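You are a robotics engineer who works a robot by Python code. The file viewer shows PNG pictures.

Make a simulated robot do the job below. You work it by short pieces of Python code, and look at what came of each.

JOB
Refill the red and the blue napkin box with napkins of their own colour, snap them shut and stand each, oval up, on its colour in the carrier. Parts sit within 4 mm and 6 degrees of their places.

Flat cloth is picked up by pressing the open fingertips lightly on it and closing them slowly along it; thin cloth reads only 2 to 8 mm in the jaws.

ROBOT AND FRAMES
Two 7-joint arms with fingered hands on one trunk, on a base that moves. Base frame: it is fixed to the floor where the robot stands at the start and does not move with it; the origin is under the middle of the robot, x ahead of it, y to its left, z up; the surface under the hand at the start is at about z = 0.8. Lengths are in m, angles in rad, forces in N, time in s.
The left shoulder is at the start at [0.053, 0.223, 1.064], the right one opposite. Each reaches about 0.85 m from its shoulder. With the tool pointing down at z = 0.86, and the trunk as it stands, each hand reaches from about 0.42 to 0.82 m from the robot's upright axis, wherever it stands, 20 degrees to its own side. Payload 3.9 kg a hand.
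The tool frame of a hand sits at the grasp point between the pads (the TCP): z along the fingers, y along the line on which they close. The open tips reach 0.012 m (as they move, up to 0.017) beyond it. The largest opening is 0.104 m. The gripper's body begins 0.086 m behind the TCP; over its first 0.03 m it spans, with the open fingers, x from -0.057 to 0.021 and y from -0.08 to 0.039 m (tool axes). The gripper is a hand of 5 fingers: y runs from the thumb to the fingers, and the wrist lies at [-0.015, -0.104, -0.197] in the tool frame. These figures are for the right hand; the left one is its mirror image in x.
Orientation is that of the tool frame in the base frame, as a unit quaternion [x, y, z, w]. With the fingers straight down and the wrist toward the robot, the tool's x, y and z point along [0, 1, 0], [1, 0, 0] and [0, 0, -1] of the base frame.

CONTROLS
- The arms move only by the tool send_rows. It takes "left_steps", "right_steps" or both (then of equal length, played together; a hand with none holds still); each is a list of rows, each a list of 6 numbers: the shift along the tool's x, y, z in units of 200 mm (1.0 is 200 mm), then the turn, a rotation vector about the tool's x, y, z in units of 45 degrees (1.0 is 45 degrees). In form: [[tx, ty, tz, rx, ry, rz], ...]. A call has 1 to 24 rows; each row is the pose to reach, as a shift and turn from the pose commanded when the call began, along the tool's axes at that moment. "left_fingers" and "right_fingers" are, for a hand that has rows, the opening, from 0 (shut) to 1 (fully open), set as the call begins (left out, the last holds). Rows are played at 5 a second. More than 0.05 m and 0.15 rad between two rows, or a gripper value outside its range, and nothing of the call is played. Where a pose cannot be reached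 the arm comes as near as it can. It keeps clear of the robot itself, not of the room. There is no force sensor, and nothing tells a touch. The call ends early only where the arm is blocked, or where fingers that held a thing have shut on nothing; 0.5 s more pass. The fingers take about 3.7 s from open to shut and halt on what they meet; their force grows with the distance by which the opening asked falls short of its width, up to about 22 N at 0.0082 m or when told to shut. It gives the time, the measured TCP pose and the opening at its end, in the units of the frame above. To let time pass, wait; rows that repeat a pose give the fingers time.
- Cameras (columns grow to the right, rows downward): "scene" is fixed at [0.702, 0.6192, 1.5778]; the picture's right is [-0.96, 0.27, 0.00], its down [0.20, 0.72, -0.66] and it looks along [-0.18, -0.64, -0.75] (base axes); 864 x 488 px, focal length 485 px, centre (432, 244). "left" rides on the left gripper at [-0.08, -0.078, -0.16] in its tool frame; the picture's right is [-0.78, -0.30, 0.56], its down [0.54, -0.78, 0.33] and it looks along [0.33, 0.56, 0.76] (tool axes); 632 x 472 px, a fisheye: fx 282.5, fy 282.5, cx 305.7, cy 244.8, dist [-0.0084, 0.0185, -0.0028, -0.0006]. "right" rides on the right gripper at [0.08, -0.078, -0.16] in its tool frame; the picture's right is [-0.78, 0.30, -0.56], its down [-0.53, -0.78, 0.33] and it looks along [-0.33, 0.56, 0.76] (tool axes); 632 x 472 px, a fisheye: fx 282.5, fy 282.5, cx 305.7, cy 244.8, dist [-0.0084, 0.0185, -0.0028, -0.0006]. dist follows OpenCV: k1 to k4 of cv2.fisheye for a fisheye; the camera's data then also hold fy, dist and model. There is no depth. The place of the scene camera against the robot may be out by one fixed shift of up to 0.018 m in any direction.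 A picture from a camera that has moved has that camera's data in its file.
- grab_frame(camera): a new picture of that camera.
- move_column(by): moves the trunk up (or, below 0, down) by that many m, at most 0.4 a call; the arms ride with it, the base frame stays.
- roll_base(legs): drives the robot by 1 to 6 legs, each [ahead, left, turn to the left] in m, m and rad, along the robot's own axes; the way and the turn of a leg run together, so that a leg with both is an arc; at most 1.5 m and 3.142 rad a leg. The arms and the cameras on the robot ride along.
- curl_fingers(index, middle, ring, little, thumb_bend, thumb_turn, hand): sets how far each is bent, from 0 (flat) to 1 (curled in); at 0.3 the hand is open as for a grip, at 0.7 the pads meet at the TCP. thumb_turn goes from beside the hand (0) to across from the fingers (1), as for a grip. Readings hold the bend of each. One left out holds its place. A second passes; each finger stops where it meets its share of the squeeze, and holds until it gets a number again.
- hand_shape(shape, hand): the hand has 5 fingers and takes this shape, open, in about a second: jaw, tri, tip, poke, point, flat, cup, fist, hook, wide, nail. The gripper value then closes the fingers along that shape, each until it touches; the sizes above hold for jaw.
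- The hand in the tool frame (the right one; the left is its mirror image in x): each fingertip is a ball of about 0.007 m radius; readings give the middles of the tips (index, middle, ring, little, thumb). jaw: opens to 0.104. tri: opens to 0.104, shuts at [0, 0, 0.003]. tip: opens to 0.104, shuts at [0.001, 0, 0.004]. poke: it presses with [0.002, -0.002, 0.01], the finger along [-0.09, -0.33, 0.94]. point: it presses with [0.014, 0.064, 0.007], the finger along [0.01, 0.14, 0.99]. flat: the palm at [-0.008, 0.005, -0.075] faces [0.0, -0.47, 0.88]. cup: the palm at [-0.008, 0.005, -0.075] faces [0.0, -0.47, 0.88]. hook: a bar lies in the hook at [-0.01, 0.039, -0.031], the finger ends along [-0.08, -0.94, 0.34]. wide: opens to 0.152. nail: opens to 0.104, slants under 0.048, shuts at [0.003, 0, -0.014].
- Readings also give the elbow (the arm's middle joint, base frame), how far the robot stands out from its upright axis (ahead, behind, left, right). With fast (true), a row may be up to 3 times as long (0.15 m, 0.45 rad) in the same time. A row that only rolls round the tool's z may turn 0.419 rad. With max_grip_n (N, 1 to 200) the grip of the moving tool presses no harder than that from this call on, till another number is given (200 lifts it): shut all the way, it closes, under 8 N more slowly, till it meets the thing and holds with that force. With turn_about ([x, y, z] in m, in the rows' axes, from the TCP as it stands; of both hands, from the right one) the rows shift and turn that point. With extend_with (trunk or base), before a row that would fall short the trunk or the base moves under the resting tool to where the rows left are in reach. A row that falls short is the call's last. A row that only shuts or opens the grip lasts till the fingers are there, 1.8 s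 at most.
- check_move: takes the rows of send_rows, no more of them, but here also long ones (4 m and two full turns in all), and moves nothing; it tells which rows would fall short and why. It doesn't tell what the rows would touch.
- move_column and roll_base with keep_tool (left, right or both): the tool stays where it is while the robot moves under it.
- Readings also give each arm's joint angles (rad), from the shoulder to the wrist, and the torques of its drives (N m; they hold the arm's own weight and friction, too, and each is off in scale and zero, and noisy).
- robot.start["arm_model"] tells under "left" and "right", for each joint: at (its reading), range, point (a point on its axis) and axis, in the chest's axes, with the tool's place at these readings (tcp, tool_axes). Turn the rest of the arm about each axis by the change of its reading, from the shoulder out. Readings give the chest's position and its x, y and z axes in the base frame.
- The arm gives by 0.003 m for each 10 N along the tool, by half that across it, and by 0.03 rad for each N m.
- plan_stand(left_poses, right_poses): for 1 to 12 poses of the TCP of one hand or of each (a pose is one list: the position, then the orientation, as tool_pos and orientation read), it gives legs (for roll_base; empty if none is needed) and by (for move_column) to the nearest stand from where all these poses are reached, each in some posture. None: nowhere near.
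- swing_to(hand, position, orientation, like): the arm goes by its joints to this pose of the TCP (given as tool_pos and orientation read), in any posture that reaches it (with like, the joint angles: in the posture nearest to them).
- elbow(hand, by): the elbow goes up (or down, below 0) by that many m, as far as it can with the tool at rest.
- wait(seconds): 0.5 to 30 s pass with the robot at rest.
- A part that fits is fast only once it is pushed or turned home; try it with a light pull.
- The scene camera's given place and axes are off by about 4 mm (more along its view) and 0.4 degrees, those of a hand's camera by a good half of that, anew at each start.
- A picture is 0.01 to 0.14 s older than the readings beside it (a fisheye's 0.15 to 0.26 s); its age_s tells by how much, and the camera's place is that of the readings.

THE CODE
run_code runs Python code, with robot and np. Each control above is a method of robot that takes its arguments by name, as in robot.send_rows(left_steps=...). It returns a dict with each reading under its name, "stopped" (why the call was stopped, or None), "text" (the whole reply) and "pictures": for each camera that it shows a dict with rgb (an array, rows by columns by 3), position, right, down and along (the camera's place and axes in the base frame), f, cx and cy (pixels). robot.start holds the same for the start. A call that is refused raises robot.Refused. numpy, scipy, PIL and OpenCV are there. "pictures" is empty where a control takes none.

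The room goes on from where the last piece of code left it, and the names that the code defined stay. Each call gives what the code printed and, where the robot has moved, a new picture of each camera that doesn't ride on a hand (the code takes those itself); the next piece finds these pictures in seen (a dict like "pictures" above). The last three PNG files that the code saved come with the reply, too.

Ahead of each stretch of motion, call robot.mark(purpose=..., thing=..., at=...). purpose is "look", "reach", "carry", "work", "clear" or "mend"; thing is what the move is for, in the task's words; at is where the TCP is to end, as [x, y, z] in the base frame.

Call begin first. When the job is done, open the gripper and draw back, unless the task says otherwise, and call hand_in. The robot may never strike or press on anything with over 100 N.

Request:
begin()

```text
The code runs in /workdir/runs/start0.
clock: 0.0
left_tool_pos: [0.5122, 0.1601, 1.0898]
left_orientation: [0.707, 0.707, -0.001, -0.001]
left_width: 0.1036
left_shape: jaw
left_bend: [0.3, 0.3, 0.3, 0.3, 0.3, 0.97]
left_fingertips: [[-0.006, 0.0577, 0.0034], [0.0115, 0.0587, 0.0039], [0.0281, 0.0598, -0.0006], [0.0433, 0.0575, -0.0187], [0.0001, -0.059, 0.0022]]
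left_joint angles: [1.894, 0.663, -1.047, 1.813, 1.253, -1.859, 1.007]
left_joint torques: [11.94, -0.85, 4.17, -0.38, -0.71, 0.77, 0.04]
left_elbow: [0.3152, 0.4086, 1.1207]
right_tool_pos: [0.4618, -0.1985, 1.0265]
right_orientation: [0.707, 0.707, -0.001, 0.0]
right_width: 0.1037
right_shape: jaw
right_bend: [0.3, 0.3, 0.3, 0.3, 0.3, 0.97]
right_fingertips: [[0.006, 0.0576, 0.0024], [-0.0107, 0.0587, 0.0044], [-0.0286, 0.0596, -0.0003], [-0.0426, 0.0575, -0.0196], [-0.0007, -0.0598, 0.0013]]
right_joint angles: [2.126, 0.967, -1.466, 2.124, 1.405, -1.562, 1.15]
right_joint torques: [10.25, -2.73, 6.43, -2.65, -0.84, 0.35, 0.02]
right_elbow: [0.2357, -0.4811, 1.1482]
trunk travel left (down, up): [-0.187, 0.204]
robot x, y, heading: [0.001, 0.0028, -0.001]
stands out: [0.588, 0.419, 0.488, 0.547]
chest position: [0.0149, -0.0001, 1.0696]
chest axes: [[0.9886, 0.0001, -0.1508], [0.0, 1.0, 0.0003], [0.1508, -0.0003, 0.9886]]
at 0 s; pictures: scene
```

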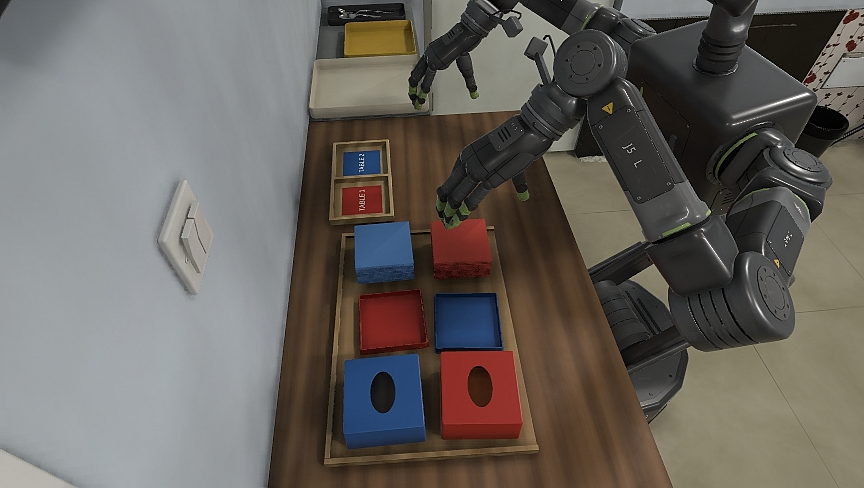

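```python
from PIL import Image
import cv2
print(robot.start.keys())
print(robot.start['arm_model'])
P={}
for c in ['scene','left','right']:
    r=robot.grab_frame(camera=c)
    P[c]=r['pictures'][c]
    print({k:v for k,v in P[c].items() if k!='rgb'})
im=Image.fromarray(P['scene']['rgb'])
im.crop((300,120,560,480)).resize((1040,1440),Image.LANCZOS).save('s.png')
Image.fromarray(P['left']['rgb']).resize((1264,944),Image.LANCZOS).save('l.png')
Image.fromarray(P['right']['rgb']).resize((1264,944),Image.LANCZOS).save('r.png')
```

```text
dict_keys(['stopped', 'text', 'clock', 'left_tool_pos', 'left_orientation', 'left_width', 'left_shape', 'left_bend', 'left_fingertips', 'left_joint angles', 'left_joint torques', 'left_elbow', 'right_tool_pos', 'right_orientation', 'right_width', 'right_shape', 'right_bend', 'right_fingertips', 'right_joint angles', 'right_joint torques', 'right_elbow', 'trunk travel left (down, up)', 'robot x, y, heading', 'stands out', 'chest position', 'chest axes', 'pictures', 'arm_model'])
{'left': {'at': [1.89403, 0.66305, -1.04667, 1.81322, 1.25297, -1.85825, 1.0074], 'range': [[-1.15192, 2.96706], [-0.40143, 2.56563], [-2.56563, 2.56563], [0.03491, 2.51327], [-2.86234, 2.86234], [-2.00713, 2.00713], [-3.00197, 3.00197]], 'point': [[0.038, 0.1539, 0.0004], [0.038, 0.2234, 0.0003], [0.1114, 0.2839, 0.0251], [0.2896, 0.4114, 0.0956], [0.3208, 0.3417, 0.1583], [0.3529, 0.1752, 0.2746], [0.3922, 0.1752, 0.2361]], 'axis': [[0.0, -1.0, 0.0003], [-0.3193, 0.0003, 0.9477], [-0.7469, -0.6156, -0.2514], [0.5683, -0.3947, -0.722], [-0.1558, 0.8099, -0.5654], [-0.5899, -0.5354, -0.6044], [-0.7156, 0.0, 0.6985]], 'slides': [False, False, False, False, False, False, False], 'tcp': [0.486, 0.1601, 0.0954], 'tool_axes': [[-0.0012, 1.0, -0.0011], [0.9885, 0.0013, 0.1511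], [0.1511, -0.0009, -0.9885]]}, 'right': {'at': [2.12616, 0.96639, -1.46695, 2.12337, 1.40516, -1.56155, 1.15052], 'range': [[-1.15192, 2.96706], [-0.40143, 2.56563], [-2.56563, 2.56563], [0.03491, 2.51327], [-2.86234, 2.86234], [-2.00713, 2.00713], [-3.00197, 3.00197]], 'point': [[0.038, -0.1532, 0.0005], [0.038, -0.2227, 0.0005], [0.0854, -0.3036, 0.03], [0.2088, -0.4809, 0.1094], [0.2519, -0.4007, 0.1476], [0.3119, -0.2129, 0.2063], [0.3513, -0.2129, 0.1679]], 'axis': [[0.0, -1.0, 0.0003], [0.5287, -0.0003, -0.8488], [0.4823, -0.8228, 0.3007], [-0.5983, -0.0586, 0.7991], [0.2916, 0.913, 0.2853], [0.6375, -0.4078, 0.6537], [0.7158, -0.0002, -0.6983]], 'slides': [False, False, False, False, False, False, False], 'tcp': [0.445, -0.198, 0.0271], 'tool_axes': [[0.0001, 1.0, -0.0002], [0.9885, 0.0, 0.1515], [0.1515, -0.0002, -0.9885]]}}
{'position': array([0.702 , 0.6192, 1.5778]), 'right': array([-0.9628,  0.2702,  0.    ]), 'down': array([ 0.202 ,  0.7198, -0.6641]), 'along': array([-0.1794, -0.6394, -0.7476]), 'f': 484.8, 'cx': 432.0, 'cy': 244.0, 'age_s': 0.024}
{'position': array([0.4345, 0.0774, 1.249 ]), 'right': array([-0.2968, -0.776 , -0.5566]), 'down': array([-0.7779,  0.5346, -0.3303]), 'along': array([ 0.5538,  0.3349, -0.7623]), 'f': 282.5, 'cx': 305.7, 'cy': 244.8, 'fy': 282.5, 'dist': array([-0.0084,  0.0185, -0.0028, -0.0006]), 'model': 'fisheye', 'age_s': 0.196}
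{'position': array([ 0.3836, -0.1189,  1.1887]), 'right': array([ 0.2963, -0.7761,  0.5565]), 'down': array([-0.7775, -0.5345, -0.3314]), 'along': array([ 0.5548, -0.3345, -0.7619]), 'f': 282.5, 'cx': 305.7, 'cy': 244.8, 'fy': 282.5, 'dist': array([-0.0084,  0.0185, -0.0028, -0.0006]), 'model': 'fisheye', 'age_s': 0.198}
at 0 s; pictures: s.png, l.png, r.png
```

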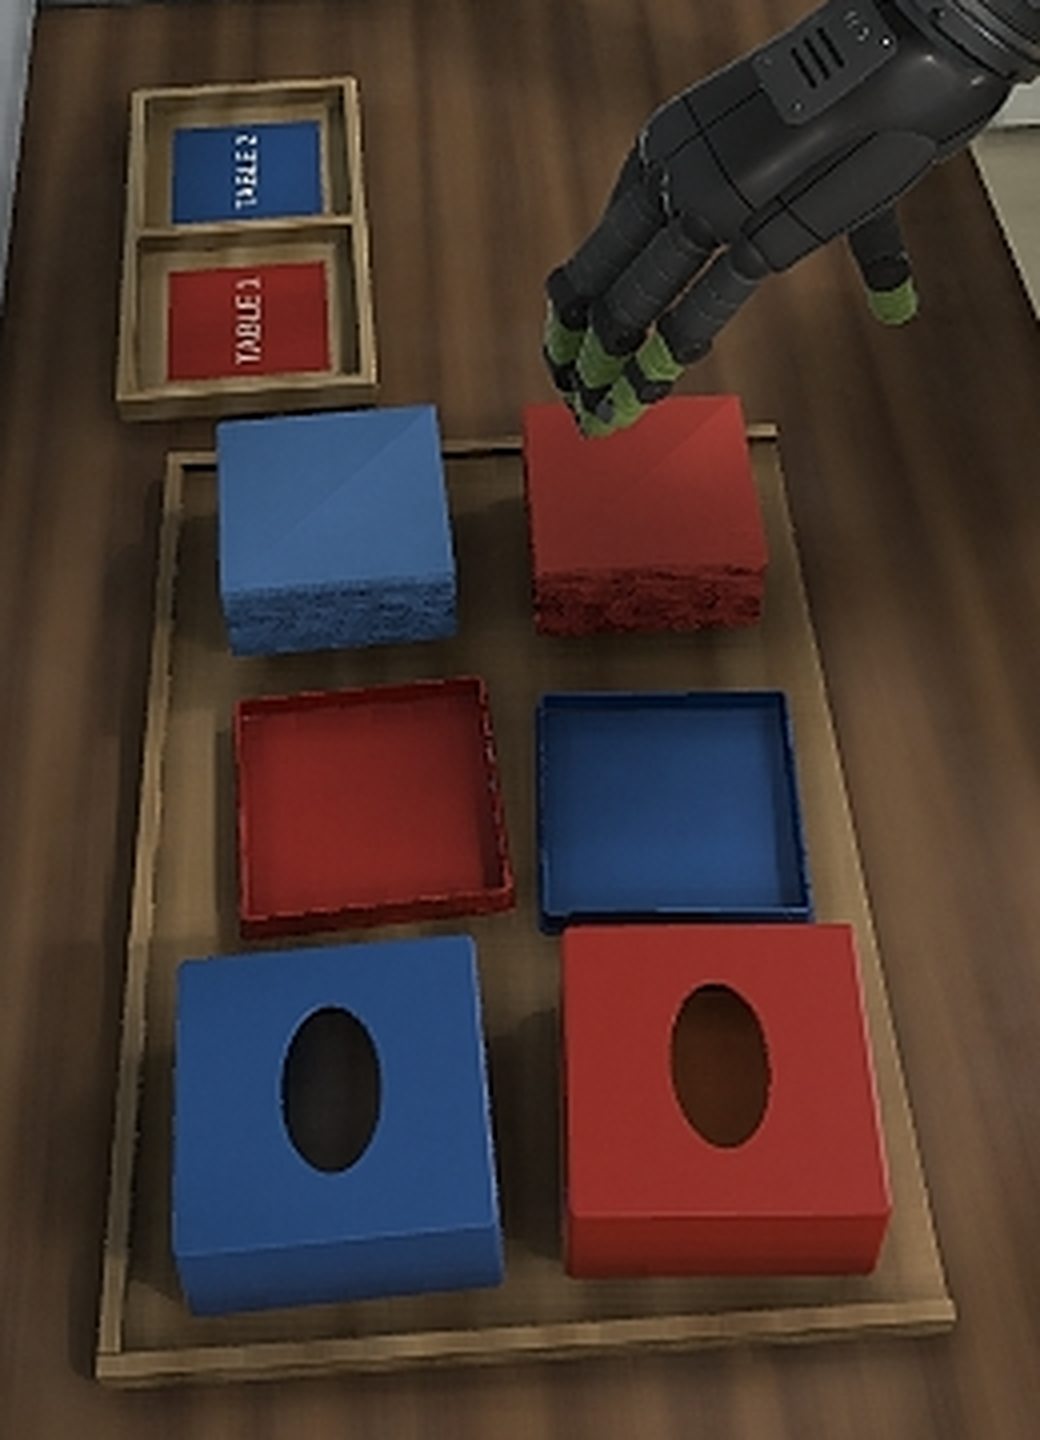

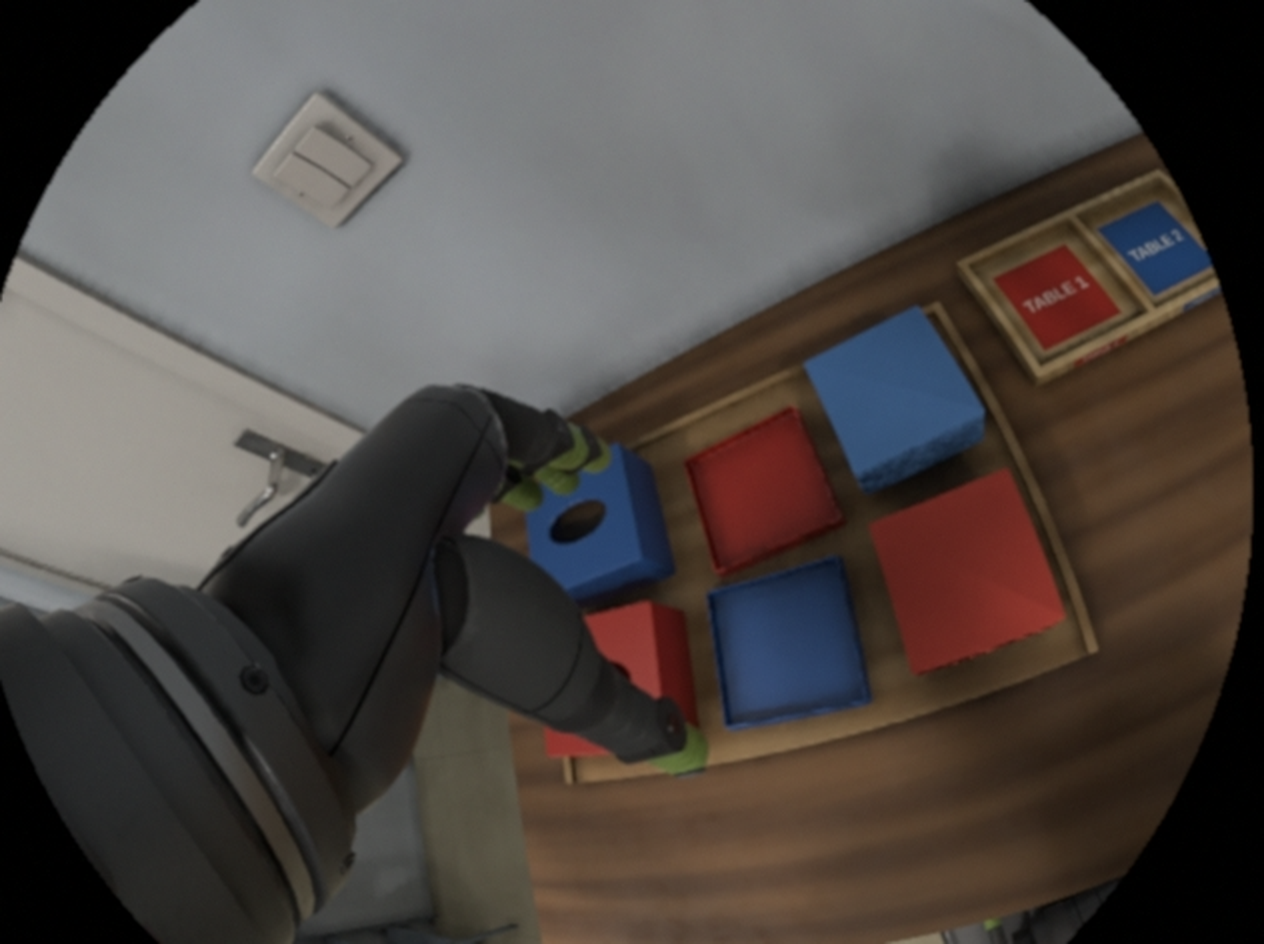

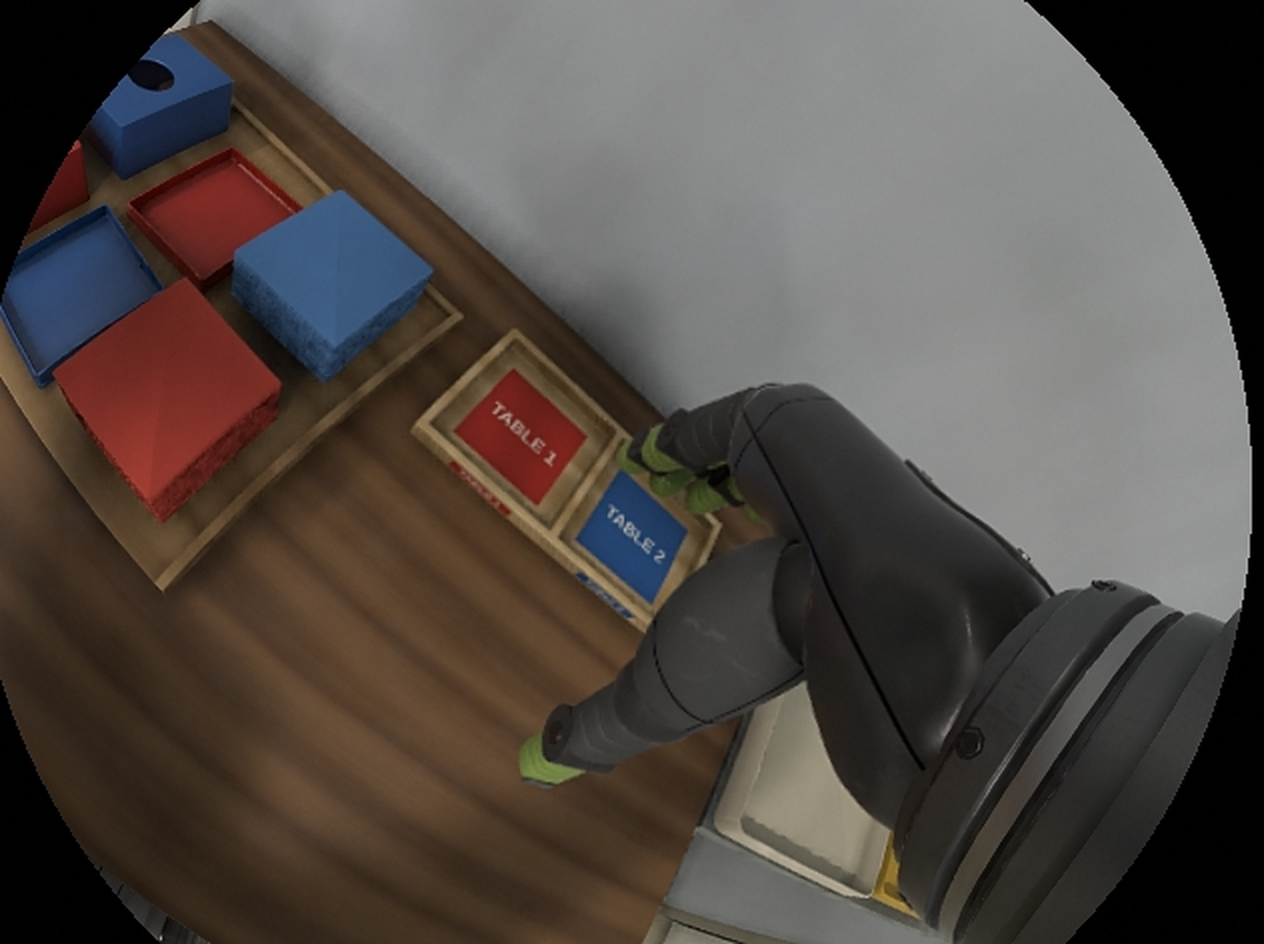

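```python
from PIL import ImageDraw
from scipy.spatial.transform import Rotation as Rot
from scipy.optimize import least_squares
def ray(p,u,v):
    x=(u-p['cx'])/p['f']; y=(v-p['cy'])/p.get('fy',p['f'])
    if p.get('model')=='fisheye':
        td=np.hypot(x,y); k=p['dist']; t=td
        for _ in range(20): t=td/(1+k[0]*t**2+k[1]*t**4+k[2]*t**6+k[3]*t**8)
        s=np.sin(t)/max(td,1e-9); d=np.array([x*s,y*s,np.cos(t)])
    else: d=np.array([x,y,1.]); d/=np.linalg.norm(d)
    return d[0]*np.array(p['right'])+d[1]*np.array(p['down'])+d[2]*np.array(p['along'])
def proj(p,X):
    X=np.atleast_2d(X)-np.array(p['position'])
    x=X@np.array(p['right']); y=X@np.array(p['down']); z=X@np.array(p['along'])
    if p.get('model')=='fisheye':
        r=np.hypot(x,y); t=np.arctan2(r,z); k=p['dist']; td=t*(1+k[0]*t**2+k[1]*t**4+k[2]*t**6+k[3]*t**8)
        s=td/np.maximum(r,1e-9); return np.c_[p['cx']+p['f']*x*s,p['cy']+p['f']*y*s]
    return np.c_[p['cx']+p['f']*x/z,p['cy']+p['f']*y/z]
def onz(p,u,v,z):
    d=ray(p,u,v); o=np.array(p['position']); return o+d*(z-o[2])/d[2]
def tri(obs):
    A=np.zeros((3,3)); b=np.zeros(3)
    for p,u,v in obs:
        d=ray(p,u,v); M=np.eye(3)-np.outer(d,d); A+=M; b+=M@np.array(p['position'])
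    X=np.linalg.solve(A,b)
    return X,[np.round(proj(p,X)[0]-[u,v],1) for p,u,v in obs]
def zoom(p,box,s,name,lines=None,gamma=0.75,grid=True,step=10):
    a=(255*(p['rgb']/255.)**gamma).astype(np.uint8)
    x0,y0,x1,y1=box
    im=Image.fromarray(a).crop(box).resize(((x1-x0)*s,(y1-y0)*s),Image.BICUBIC)
    d=ImageDraw.Draw(im)
    f=lambda u,v:((u-x0+.5)*s,(v-y0+.5)*s)
    if grid:
        for u in range((x0//step+1)*step,x1,step):
            d.text((f(u,0)[0]-8,0),str(u),fill=(255,255,0))
            for v in range((y0//step+1)*step,y1,step):
                X,Y=f(u,v); d.ellipse((X-1,Y-1,X+1,Y+1),fill=(255,255,0))
        for v in range((y0//step+1)*step,y1,step): d.text((0,f(0,v)[1]-5),str(v),fill=(255,255,0))
    for L in lines or []:
        L=np.array(L); Q=np.vstack([np.linspace(L[i],L[i+1],8) for i in range(len(L)-1)])
        d.line([f(*q) for q in proj(p,Q)],fill=(0,255,0),width=1)
    im.save(name)
P0=dict(P)
zoom(P['scene'],(335,205,525,365),7,'a.png')
zoom(P['left'],(320,135,560,385),5,'b.png')
zoom(P['right'],(0,10,240,300),5,'c.png')
```

```text
at 0 s; pictures: a.png, b.png, c.png
```

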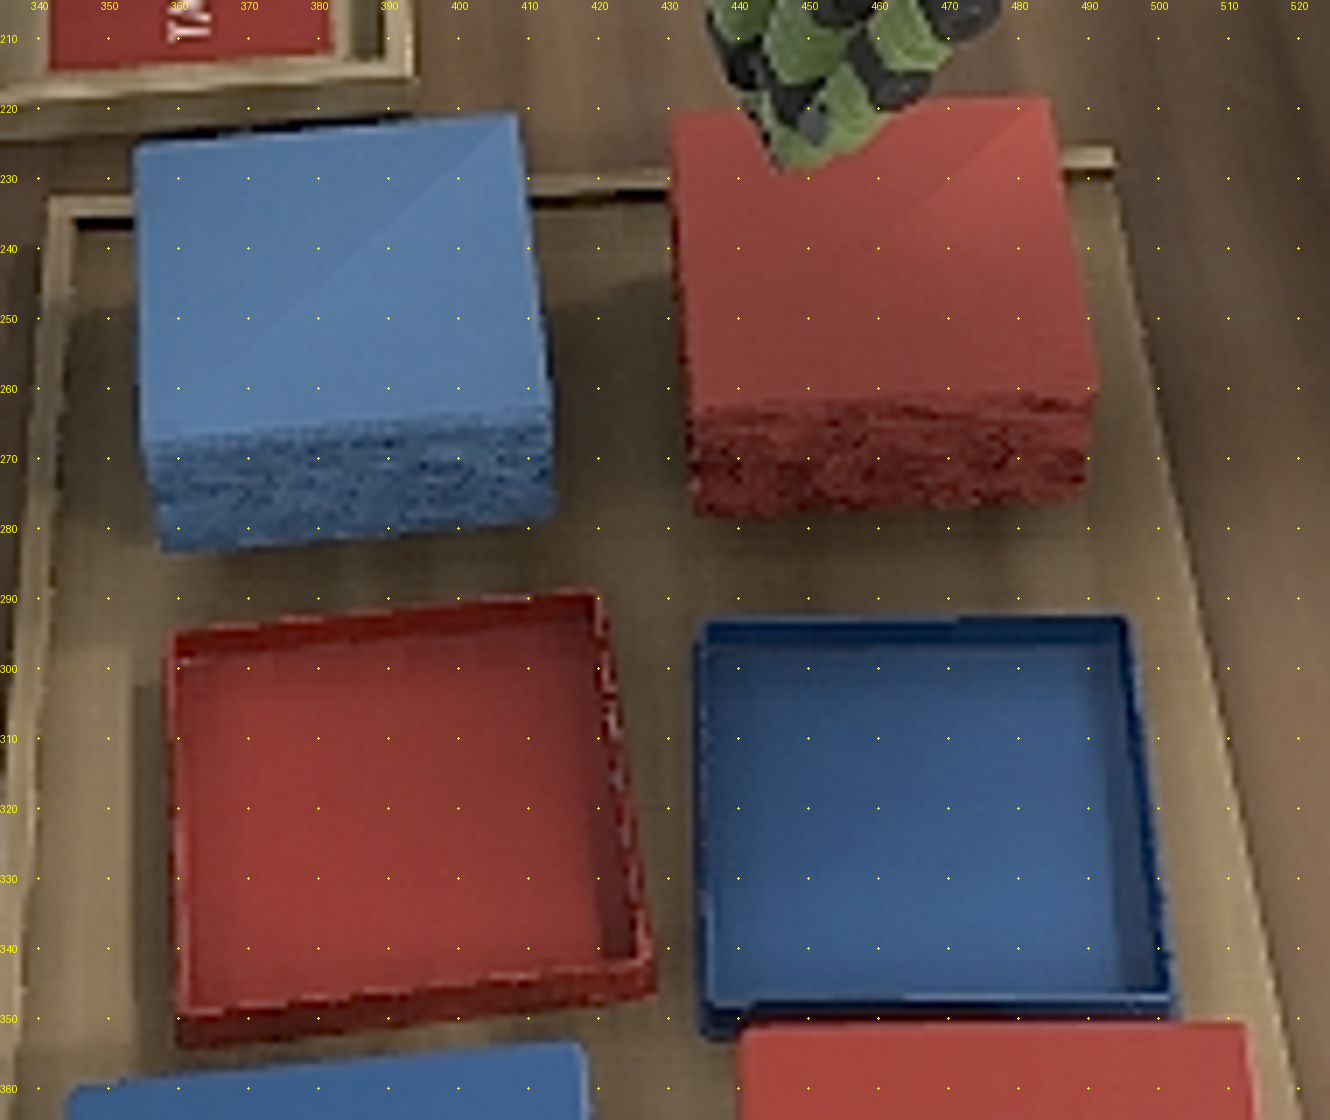

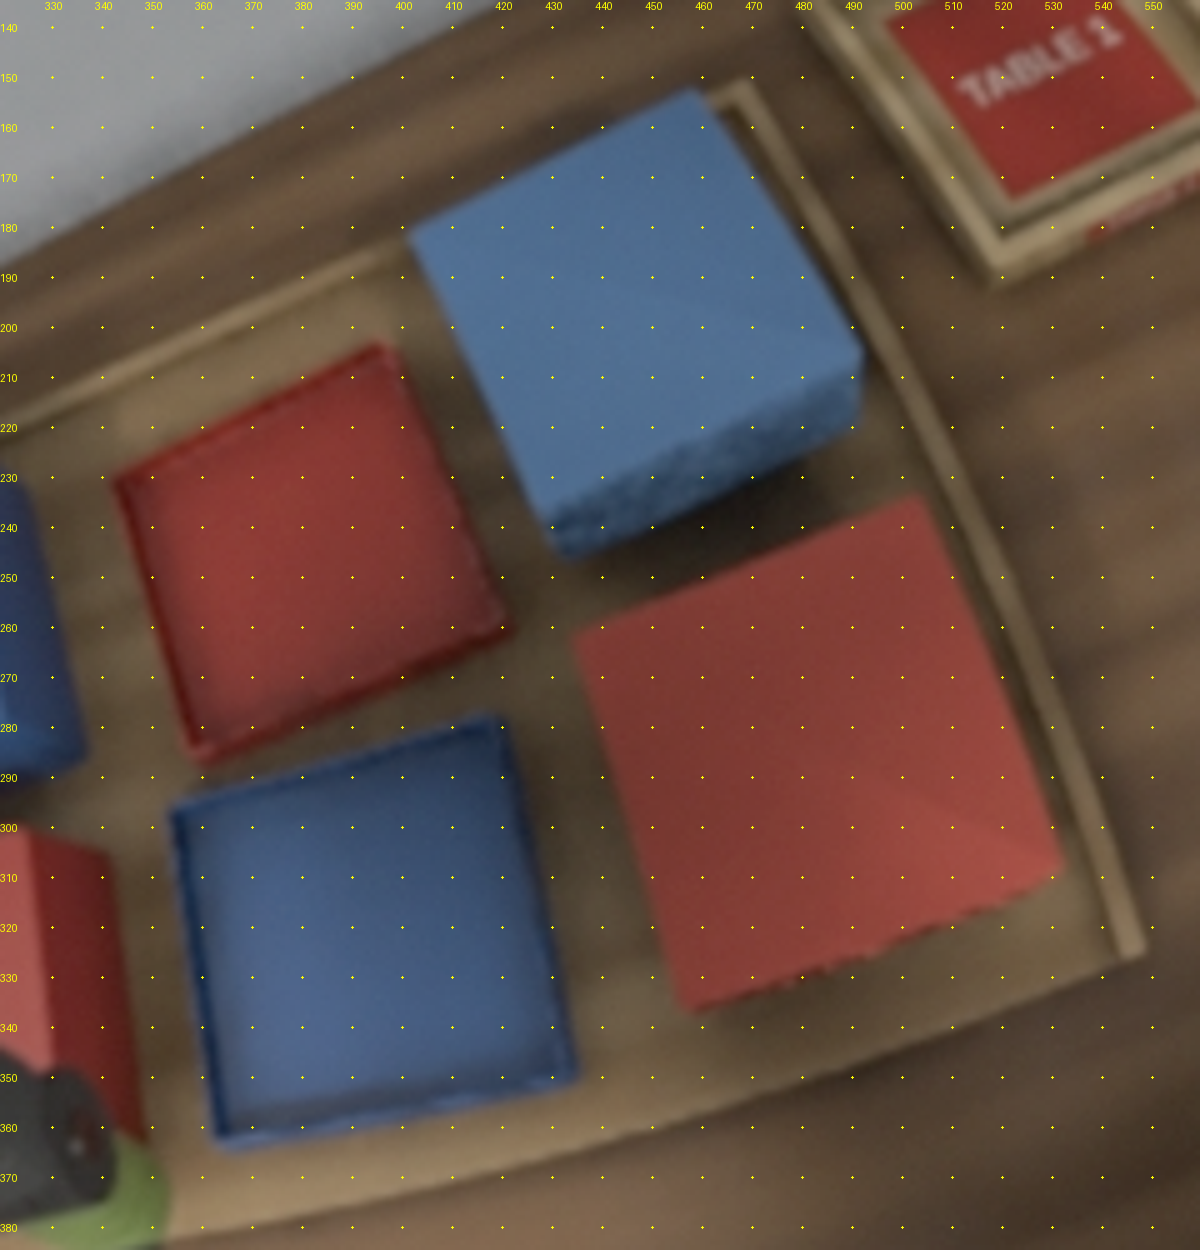

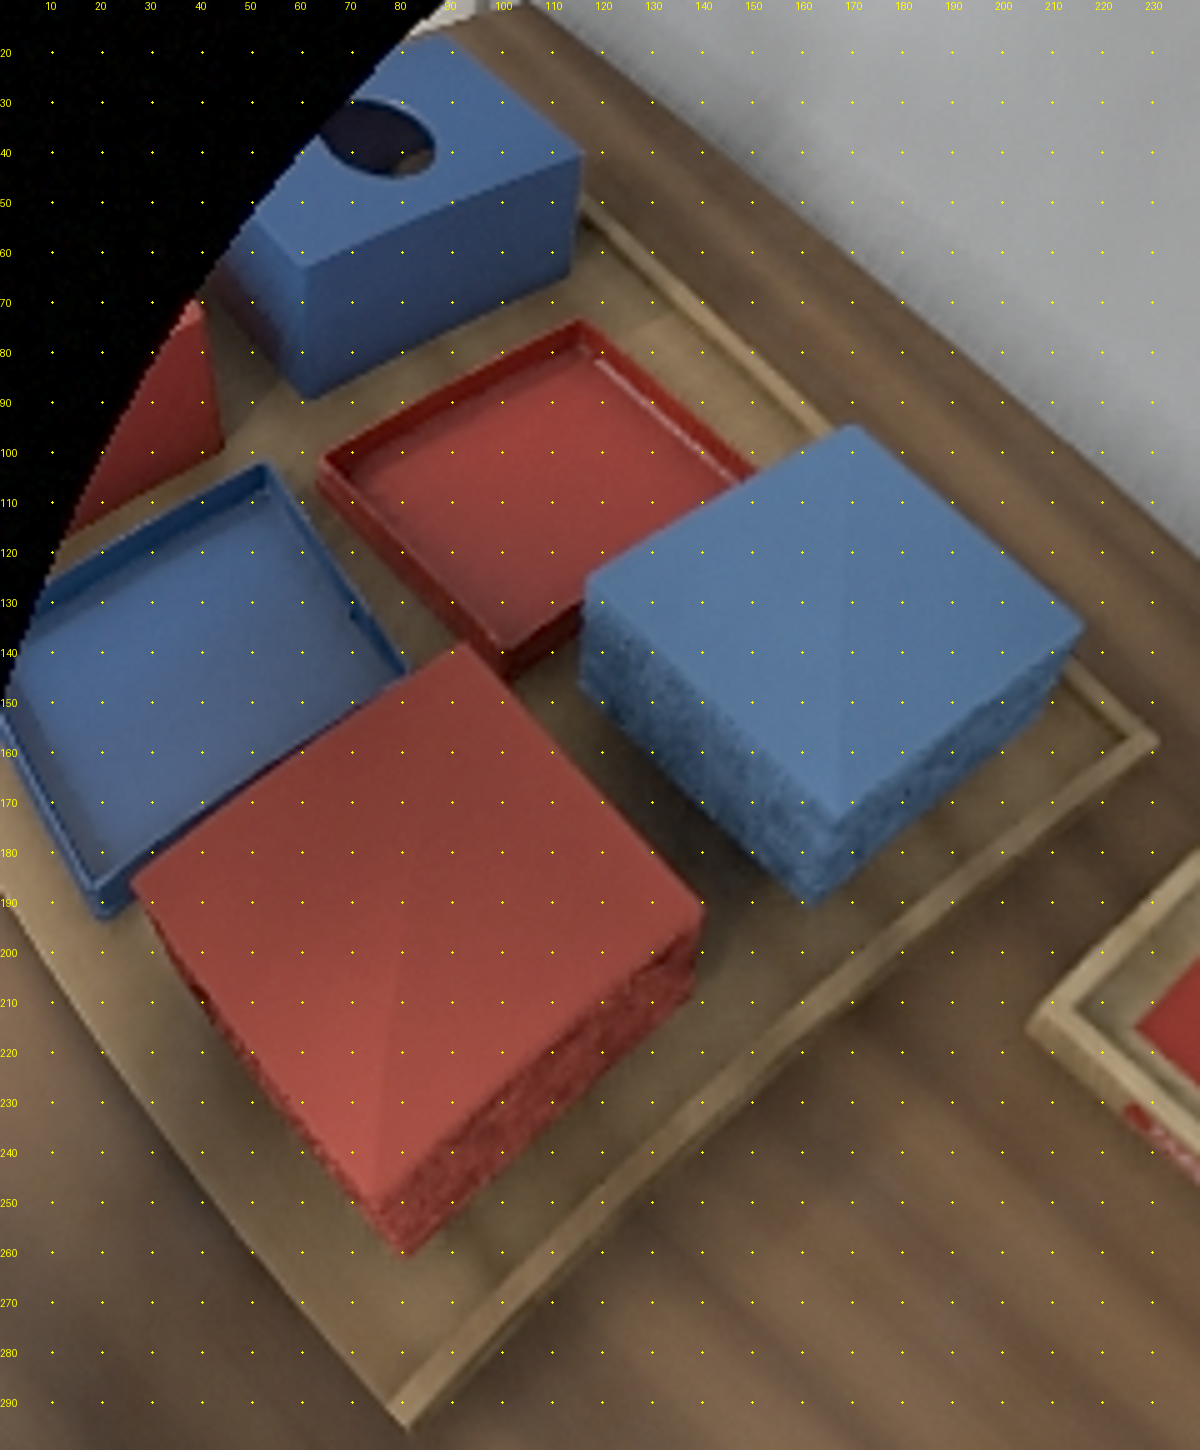

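```python
zoom(P['scene'],(315,335,545,475),6,'a.png')
zoom(P['scene'],(315,130,410,235),10,'b.png')
zoom(P['right'],(195,155,375,325),6,'c.png')
```

```text
at 0 s; pictures: a.png, b.png, c.png
```

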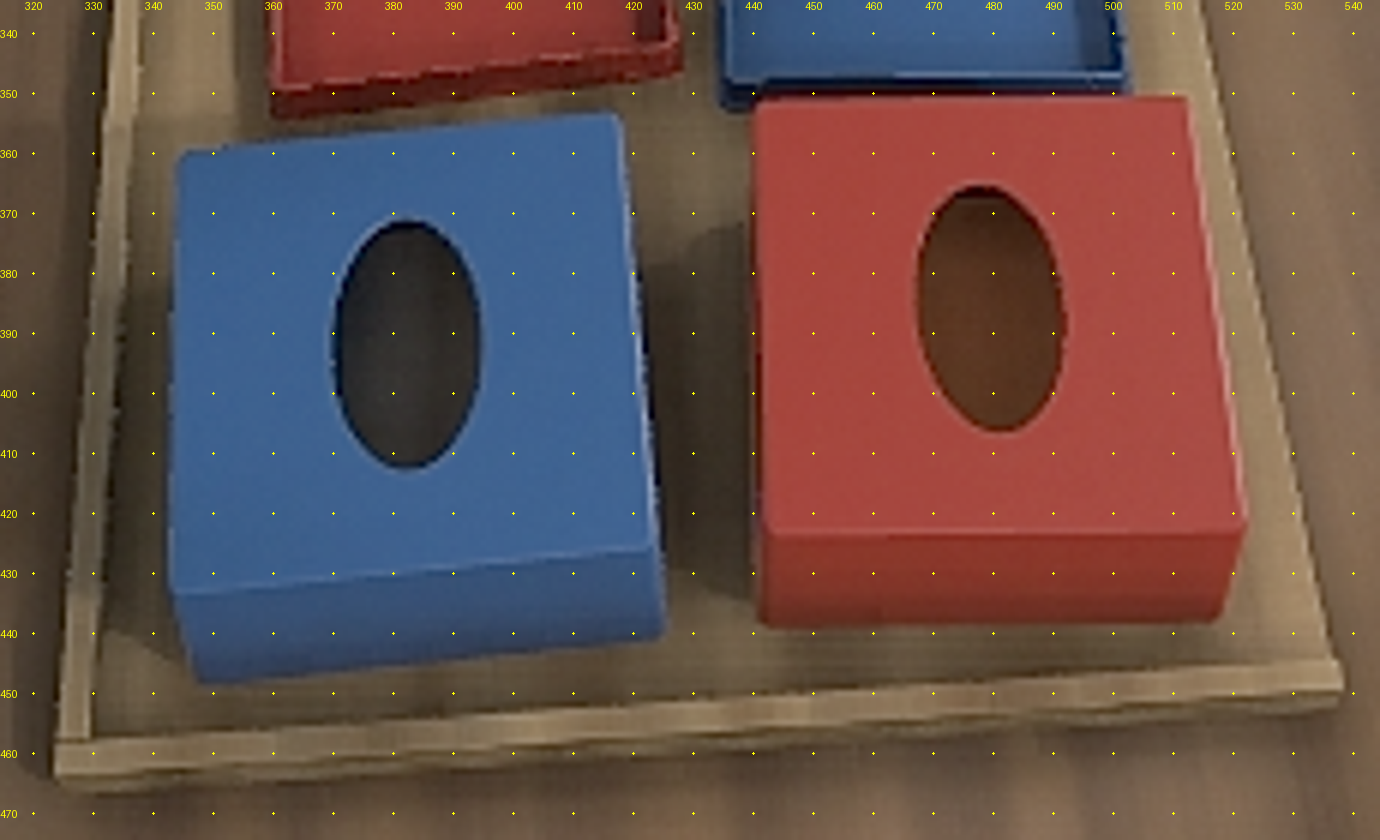

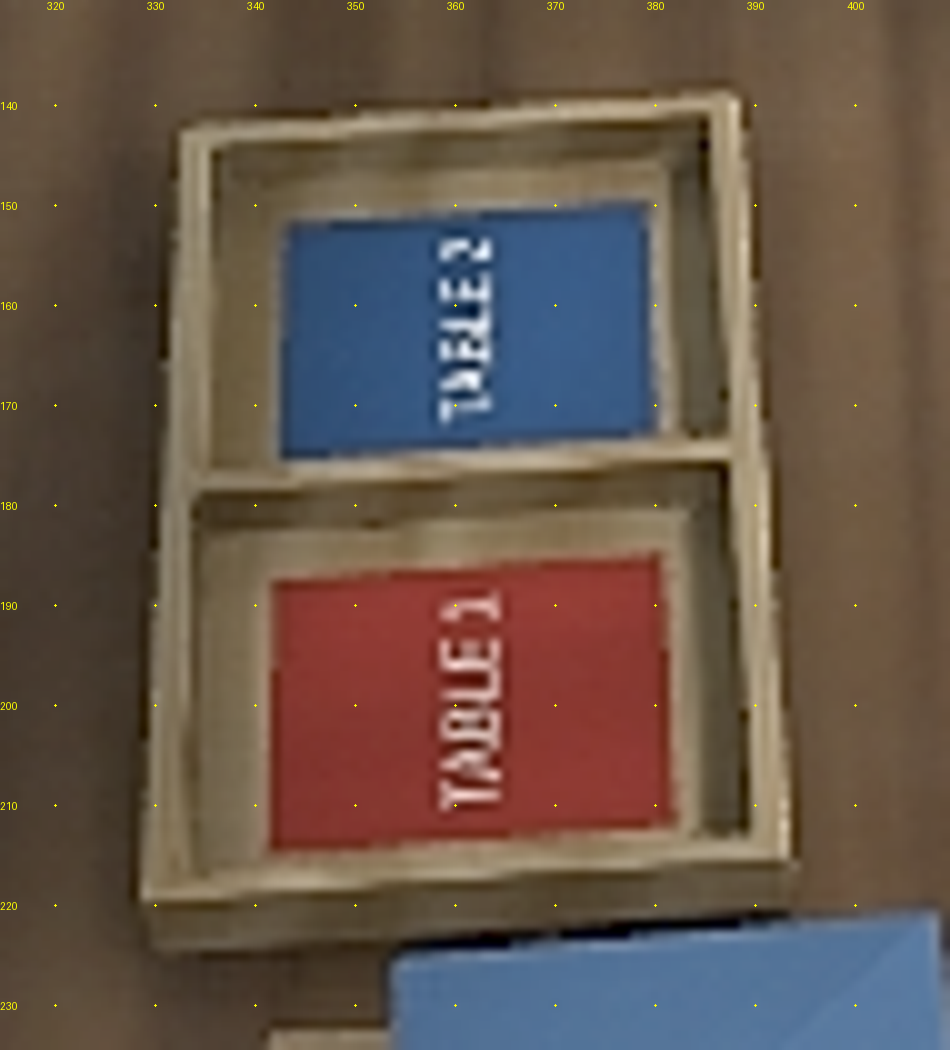

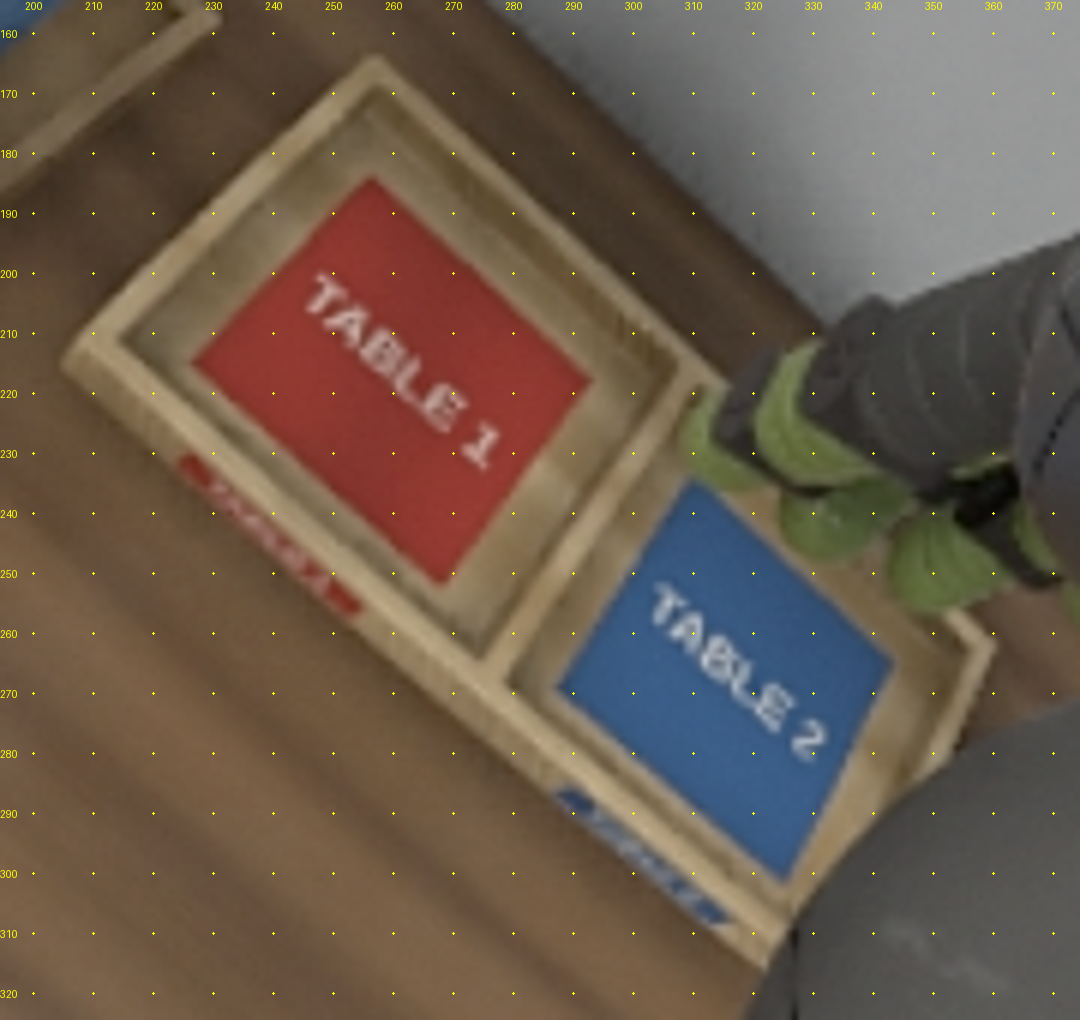

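```python
zoom(P['left'],(465,70,625,205),7,'a.png')
zoom(P['left'],(245,205,375,400),6,'b.png')
```

```text
at 0 s; pictures: a.png, b.png
```

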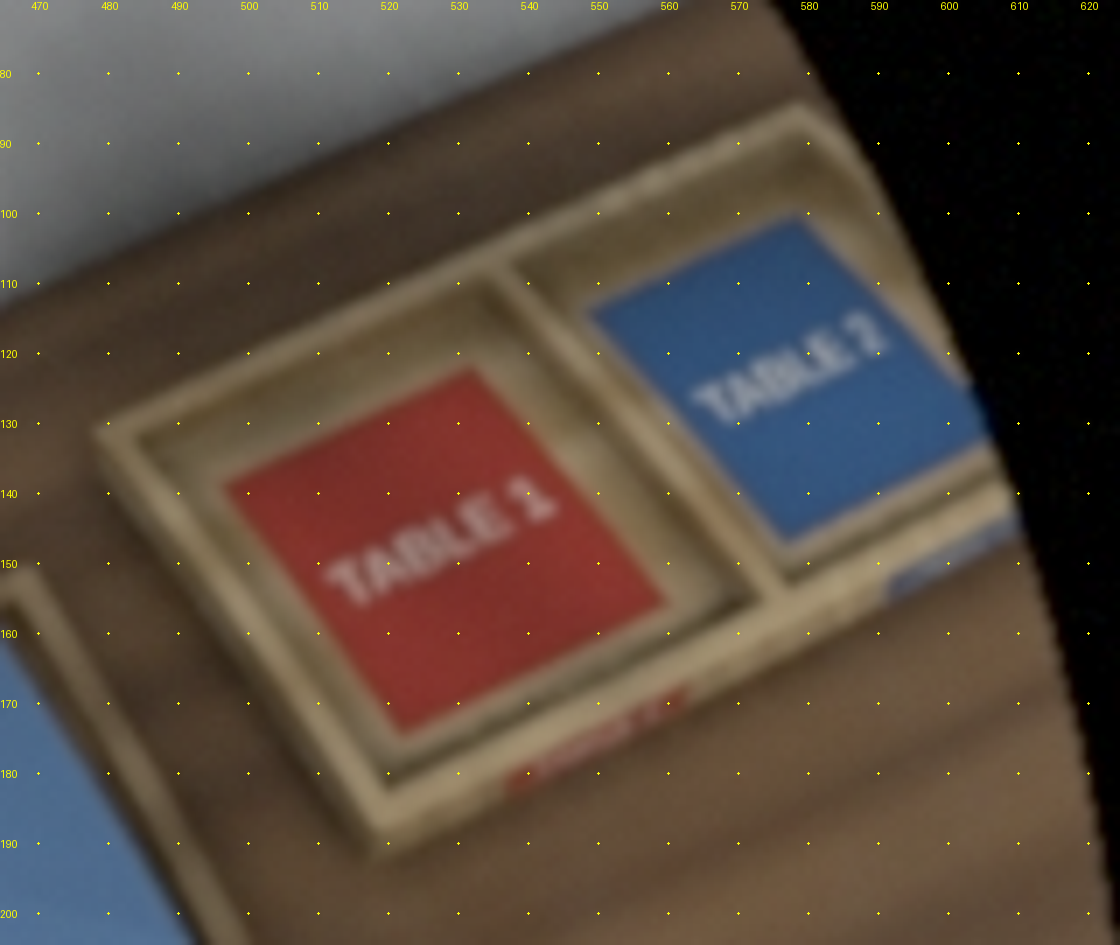

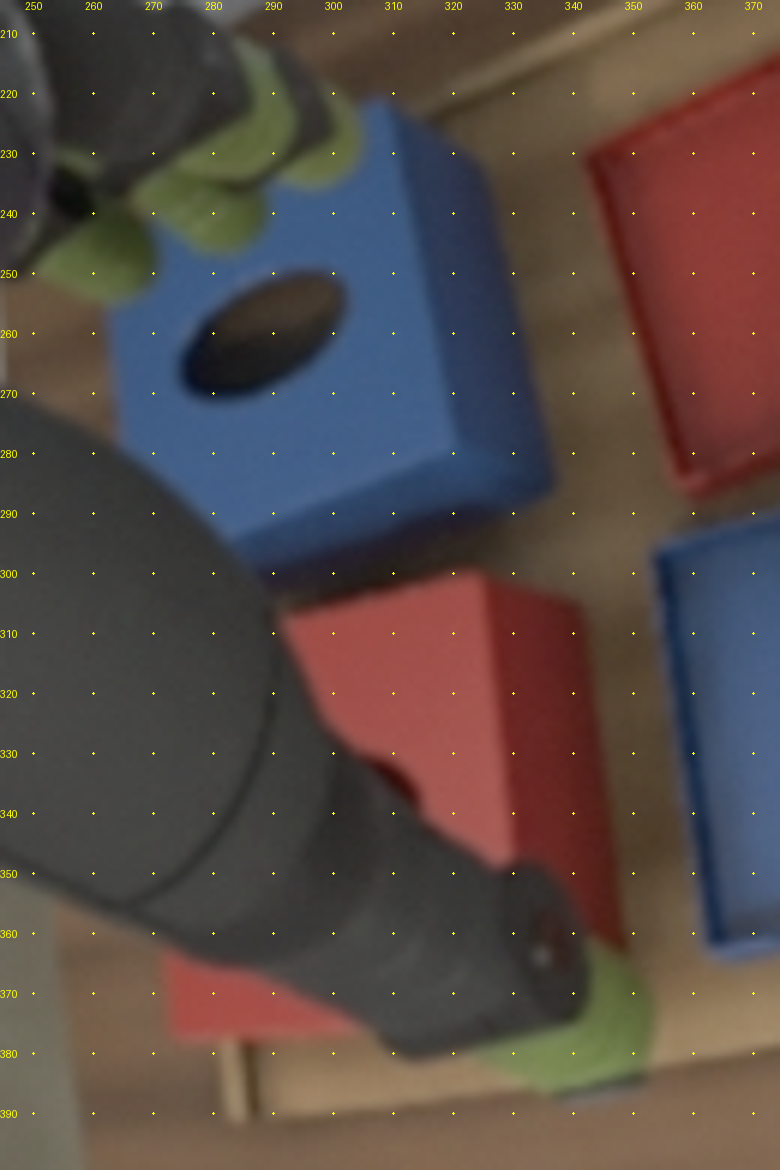

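```python
S={'FL':(1,1),'FR':(1,-1),'NL':(-1,1),'NR':(-1,-1)}
OBS=[]
def add(cam,obj,lev,**k):
    for c,uv in k.items(): OBS.append((cam,obj,lev,c,uv))
add('scene','bs','t',FR=(353.7,225),NR=(408.2,220.8),NL=(413.5,262.5),FL=(354.7,267)); add('scene','bs','b',FL=(357.7,283.5),NL=(413.7,278))
add('scene','rs','t',FR=(430.3,220.8),NR=(484.3,218.2),NL=(491.3,260.3),FL=(433.5,262.7)); add('scene','rs','b',FL=(433.7,278.5),NL=(489,275))
add('scene','rb','t',FR=(358.2,294.7),NR=(420.3,288.7),NL=(428,341.5),FL=(359.5,349.3)); add('scene','rb','b',FL=(360,354.3),NL=(428,346.5))
add('scene','bb','t',FR=(434,293.2),NR=(495.8,292.5),NL=(502,347.3),FL=(434.7,348)); add('scene','bb','b',FL=(434.7,353))
add('scene','bc','t',FR=(344,359.5),NR=(417.7,353),NL=(424,425.5),FL=(342.3,433.7)); add('scene','bc','b',FL=(347,448.8),NL=(425.3,440.5))
add('scene','rc','t',FR=(440.3,351),NR=(512.3,350.5),NL=(522.3,422.7),FL=(441.7,423.3)); add('scene','rc','b',FL=(441,439.3),NL=(518,438))
add('left','bs','t',FL=(401,181),FR=(458.5,151.5),NR=(492.5,204.5),NL=(428,237.5)); add('left','bs','b',NL=(433,247),NR=(491,219))
add('left','rs','t',FL=(434,261.5),FR=(503.5,232.7),NR=(533,309),NL=(457,337))
add('left','rb','t',FL=(342,230),FR=(397,202.3),NR=(422.5,260),NL=(358,286))
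add('left','bb','t',FL=(353.3,296),FR=(420,276),NR=(435.5,351),NL=(362.5,365))
add('left','bc','t',FR=(309.5,220.3),NR=(320.5,278.7)); add('left','bc','b',FR=(325,231.5),NR=(337.3,286.5))
add('left','rc','t',FR=(325,299.3),NL=(273,377.5)); add('left','rc','b',FR=(341.3,305))
add('right','bs','t',FL=(169.7,94),FR=(216.3,134.5),NR=(166.5,174),NL=(117,125.3)); add('right','bs','b',NR=(161.5,191),NL=(115.7,147))
add('right','rs','t',FL=(92,138),FR=(140.7,191),NR=(73.5,250.5),NL=(25.7,186)); add('right','rs','b',NR=(81,261),FR=(138,208))
add('right','rb','t',FL=(116,73.3),NL=(63.3,101.3),NR=(100,140))
add('right','bb','t',FL=(53,102),NR=(18.5,187.5)); add('right','bb','b',NR=(20,194))
add('right','bc','t',FR=(116.3,40),NR=(60.3,62.7)); add('right','bc','b',FR=(113.5,64),NR=(61.7,89.5))
add('right','rc','b',FR=(44.5,99))
add('scene','rl','t',FR=(341.7,187.5),NR=(380.7,184.6))
add('right','rl','t',FL=(256.3,183.5),FR=(293.3,217.7),NR=(268,252.5),NL=(226.3,214.8))
add('left','rl','t',FL=(496.2,139),FR=(532,121.3),NR=(560,155.7),NL=(522,175))
add('scene','bl','t',FR=(343.2,152),NR=(379.3,149.7))
add('right','bl','t',FL=(309.7,233.7),FR=(343.5,264.7),NR=(325.7,301.8),NL=(287,269))
add('left','bl','t',FL=(548.3,114),FR=(578.3,99.8),NL=(577,147.7))
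add('scene','ca','t',FR=(332.5,142.3),NR=(388.5,138.7),NL=(393.7,215.5),FL=(328.5,219.7)); add('scene','ca','g',FL=(329.5,224.7))
add('right','ca','t',FL=(257,163.5),NL=(207,211.5),FR=(360.5,261.5)); add('right','ca','g',NL=(204.7,215.5))
add('left','ca','t',FL=(477.7,130.7),FR=(579,84),NL=(518.5,188.5)); add('left','ca','g',NL=(519,192.5))
add('scene','tr','t',FR=(341.5,232.7),NR=(493.5,225.5),FL=(323.5,463.5),NL=(538.3,449.3))
add('left','tr','t',FR=(468.5,150),NR=(548.7,325),NL=(282.5,391))
add('right','tr','t',FR=(231.3,157.3),NR=(81,295.3))
objs=['bs','rs','bb','rb','bc','rc','bl','rl','ca','tr']
kind=lambda o:{'ca':'A','tr':'T'}.get(o,o[1])
kinds=['s','b','c','l','A','T']
def corr(p,d):
    q=dict(p); R=Rot.from_rotvec(d[3:6]).as_matrix()
    q['position']=np.array(p['position'])+d[:3]
    for k in('right','down','along'): q[k]=R@np.array(p[k])
    return q
def corner(c,yaw,a,b,z,s):
    x,y=s[0]*a/2,s[1]*b/2
    return np.array([c[0]+x*np.cos(yaw)-y*np.sin(yaw),c[1]+x*np.sin(yaw)+y*np.cos(yaw),z])
def unpack(x):
    cams={c:x[6*i:6*i+6] for i,c in enumerate(['scene','left','right'])}
    O={o:x[18+3*i:21+3*i] for i,o in enumerate(objs)}
    K={k:x[48+3*i:51+3*i] for i,k in enumerate(kinds)}
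    return cams,O,K,x[66],x[67]
def res(x):
    cams,O,K,zb,zg=unpack(x); C={c:corr(P0[c],cams[c]) for c in cams}; r=[]
    for cam,o,lev,c,uv in OBS:
        k=K[kind(o)]; X=corner(O[o],O[o][2],k[0],k[1],{'t':k[2],'b':zb,'g':zg}[lev],S[c])
        r+=list((proj(C[cam],X)[0]-uv)/0.6)
    r+=list(cams['scene'][:3]/0.01)+list(cams['scene'][3:]/0.006)
    for c in('left','right'): r+=list(cams[c][:3]/0.002)+list(cams[c][3:]/0.004)
    return np.array(r)
x0=np.zeros(68)
for i,o in enumerate(objs):
    x0[18+3*i:20+3*i]=np.mean([onz(P0[c],*uv,0.83)[:2] for c,oo,l,_,uv in OBS if oo==o],0); x0[20+3*i]=-0.22
for i in range(6): x0[48+3*i:51+3*i]=[.12,.12,.83]
x0[66:]=0.8
sol=least_squares(res,x0,loss='soft_l1')
cams,O,K,zb,zg=unpack(sol.x)
np.set_printoptions(precision=4,suppress=True,linewidth=150)
print(cams)
for o in O: print(o,O[o][:2],np.degrees(O[o][2]).round(1))
print(K,zb,zg, np.sqrt(np.mean(sol.fun**2)))
for i,ob in enumerate(OBS):
    if np.hypot(*sol.fun[2*i:2*i+2])>2: print(ob,sol.fun[2*i:2*i+2]*.6)
```

```text
{'scene': array([ 0.0109, -0.0117, -0.0132,  0.0124, -0.0021,  0.0036]), 'left': array([-0.0011,  0.0012,  0.0021,  0.0032,  0.0012,  0.0005]), 'right': array([ 0.0007, -0.0007, -0.0014,  0.0057,  0.0014, -0.0017])}
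bs [0.6426 0.0044] -8.8
rs [0.4981 0.0348] -11.9
bb [0.5284 0.1778] -14.8
rb [0.6571 0.1398] -8.7
bc [0.7016 0.2904] -9.9
rc [0.5587 0.3203] -15.0
bl [ 0.6323 -0.3188] -9.7
rl [ 0.655  -0.1906] -9.8
ca [ 0.6433 -0.2549] -9.7
tr [0.604 0.163] -11.8
{'s': array([0.1065, 0.1056, 0.8738]), 'b': array([0.1156, 0.1149, 0.8266]), 'c': array([0.1156, 0.117 , 0.8726]), 'l': array([0.0887, 0.0887, 0.8099]), 'A': array([0.1384, 0.2672, 0.8226]), 'T': array([0.3166, 0.4549, 0.8219])} 0.8171447225722313 0.8085225510489363 1.2599523644546602
('scene', 'bs', 'b', 'FL', (357.7, 283.5)) [0.0179 2.7749]
('scene', 'bs', 'b', 'NL', (413.7, 278)) [-0.0434  3.0247]
('scene', 'rs', 'b', 'FL', (433.7, 278.5)) [0.1165 2.7725]
('scene', 'rs', 'b', 'NL', (489, 275)) [0.1122 3.5269]
('scene', 'rb', 't', 'NL', (428, 341.5)) [-0.5262  1.3686]
('scene', 'rb', 'b', 'FL', (360, 354.3)) [ 0.2575 -1.5879]
('scene', 'bb', 'b', 'FL', (434.7, 353)) [ 0.2921 -2.0505]
('scene', 'bc', 'b', 'FL', (347, 448.8)) [ 0.4054 -1.3144]
('scene', 'rc', 'b', 'FL', (441, 439.3)) [ 0.0356 -1.445 ]
('left', 'bs', 'b', 'NL', (433, 247)) [1.259 1.968]
('left', 'bs', 'b', 'NR', (491, 219)) [0.9357 2.1932]
('left', 'rb', 't', 'NR', (422.5, 260)) [-1.3482 -0.3018]
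('right', 'bs', 't', 'NR', (166.5, 174)) [ 0.6043 -1.2401]
('right', 'bs', 'b', 'NR', (161.5, 191)) [-0.2467  3.0858]
('right', 'bs', 'b', 'NL', (115.7, 147)) [-0.2912  3.5464]
('right', 'rs', 't', 'NR', (73.5, 250.5)) [ 0.175  -1.4328]
('right', 'rs', 'b', 'NR', (81, 261)) [0.5623 2.681 ]
('right', 'rs', 'b', 'FR', (138, 208)) [-0.0688  3.1761]
('right', 'bb', 't', 'NR', (18.5, 187.5)) [-0.2111  1.4082]
('right', 'bb', 'b', 'NR', (20, 194)) [ 0.1661 -1.6206]
('right', 'tr', 't', 'NR', (81, 295.3)) [-0.6238 -1.3194]
at 0 s; pictures: none, as the robot has not moved
```

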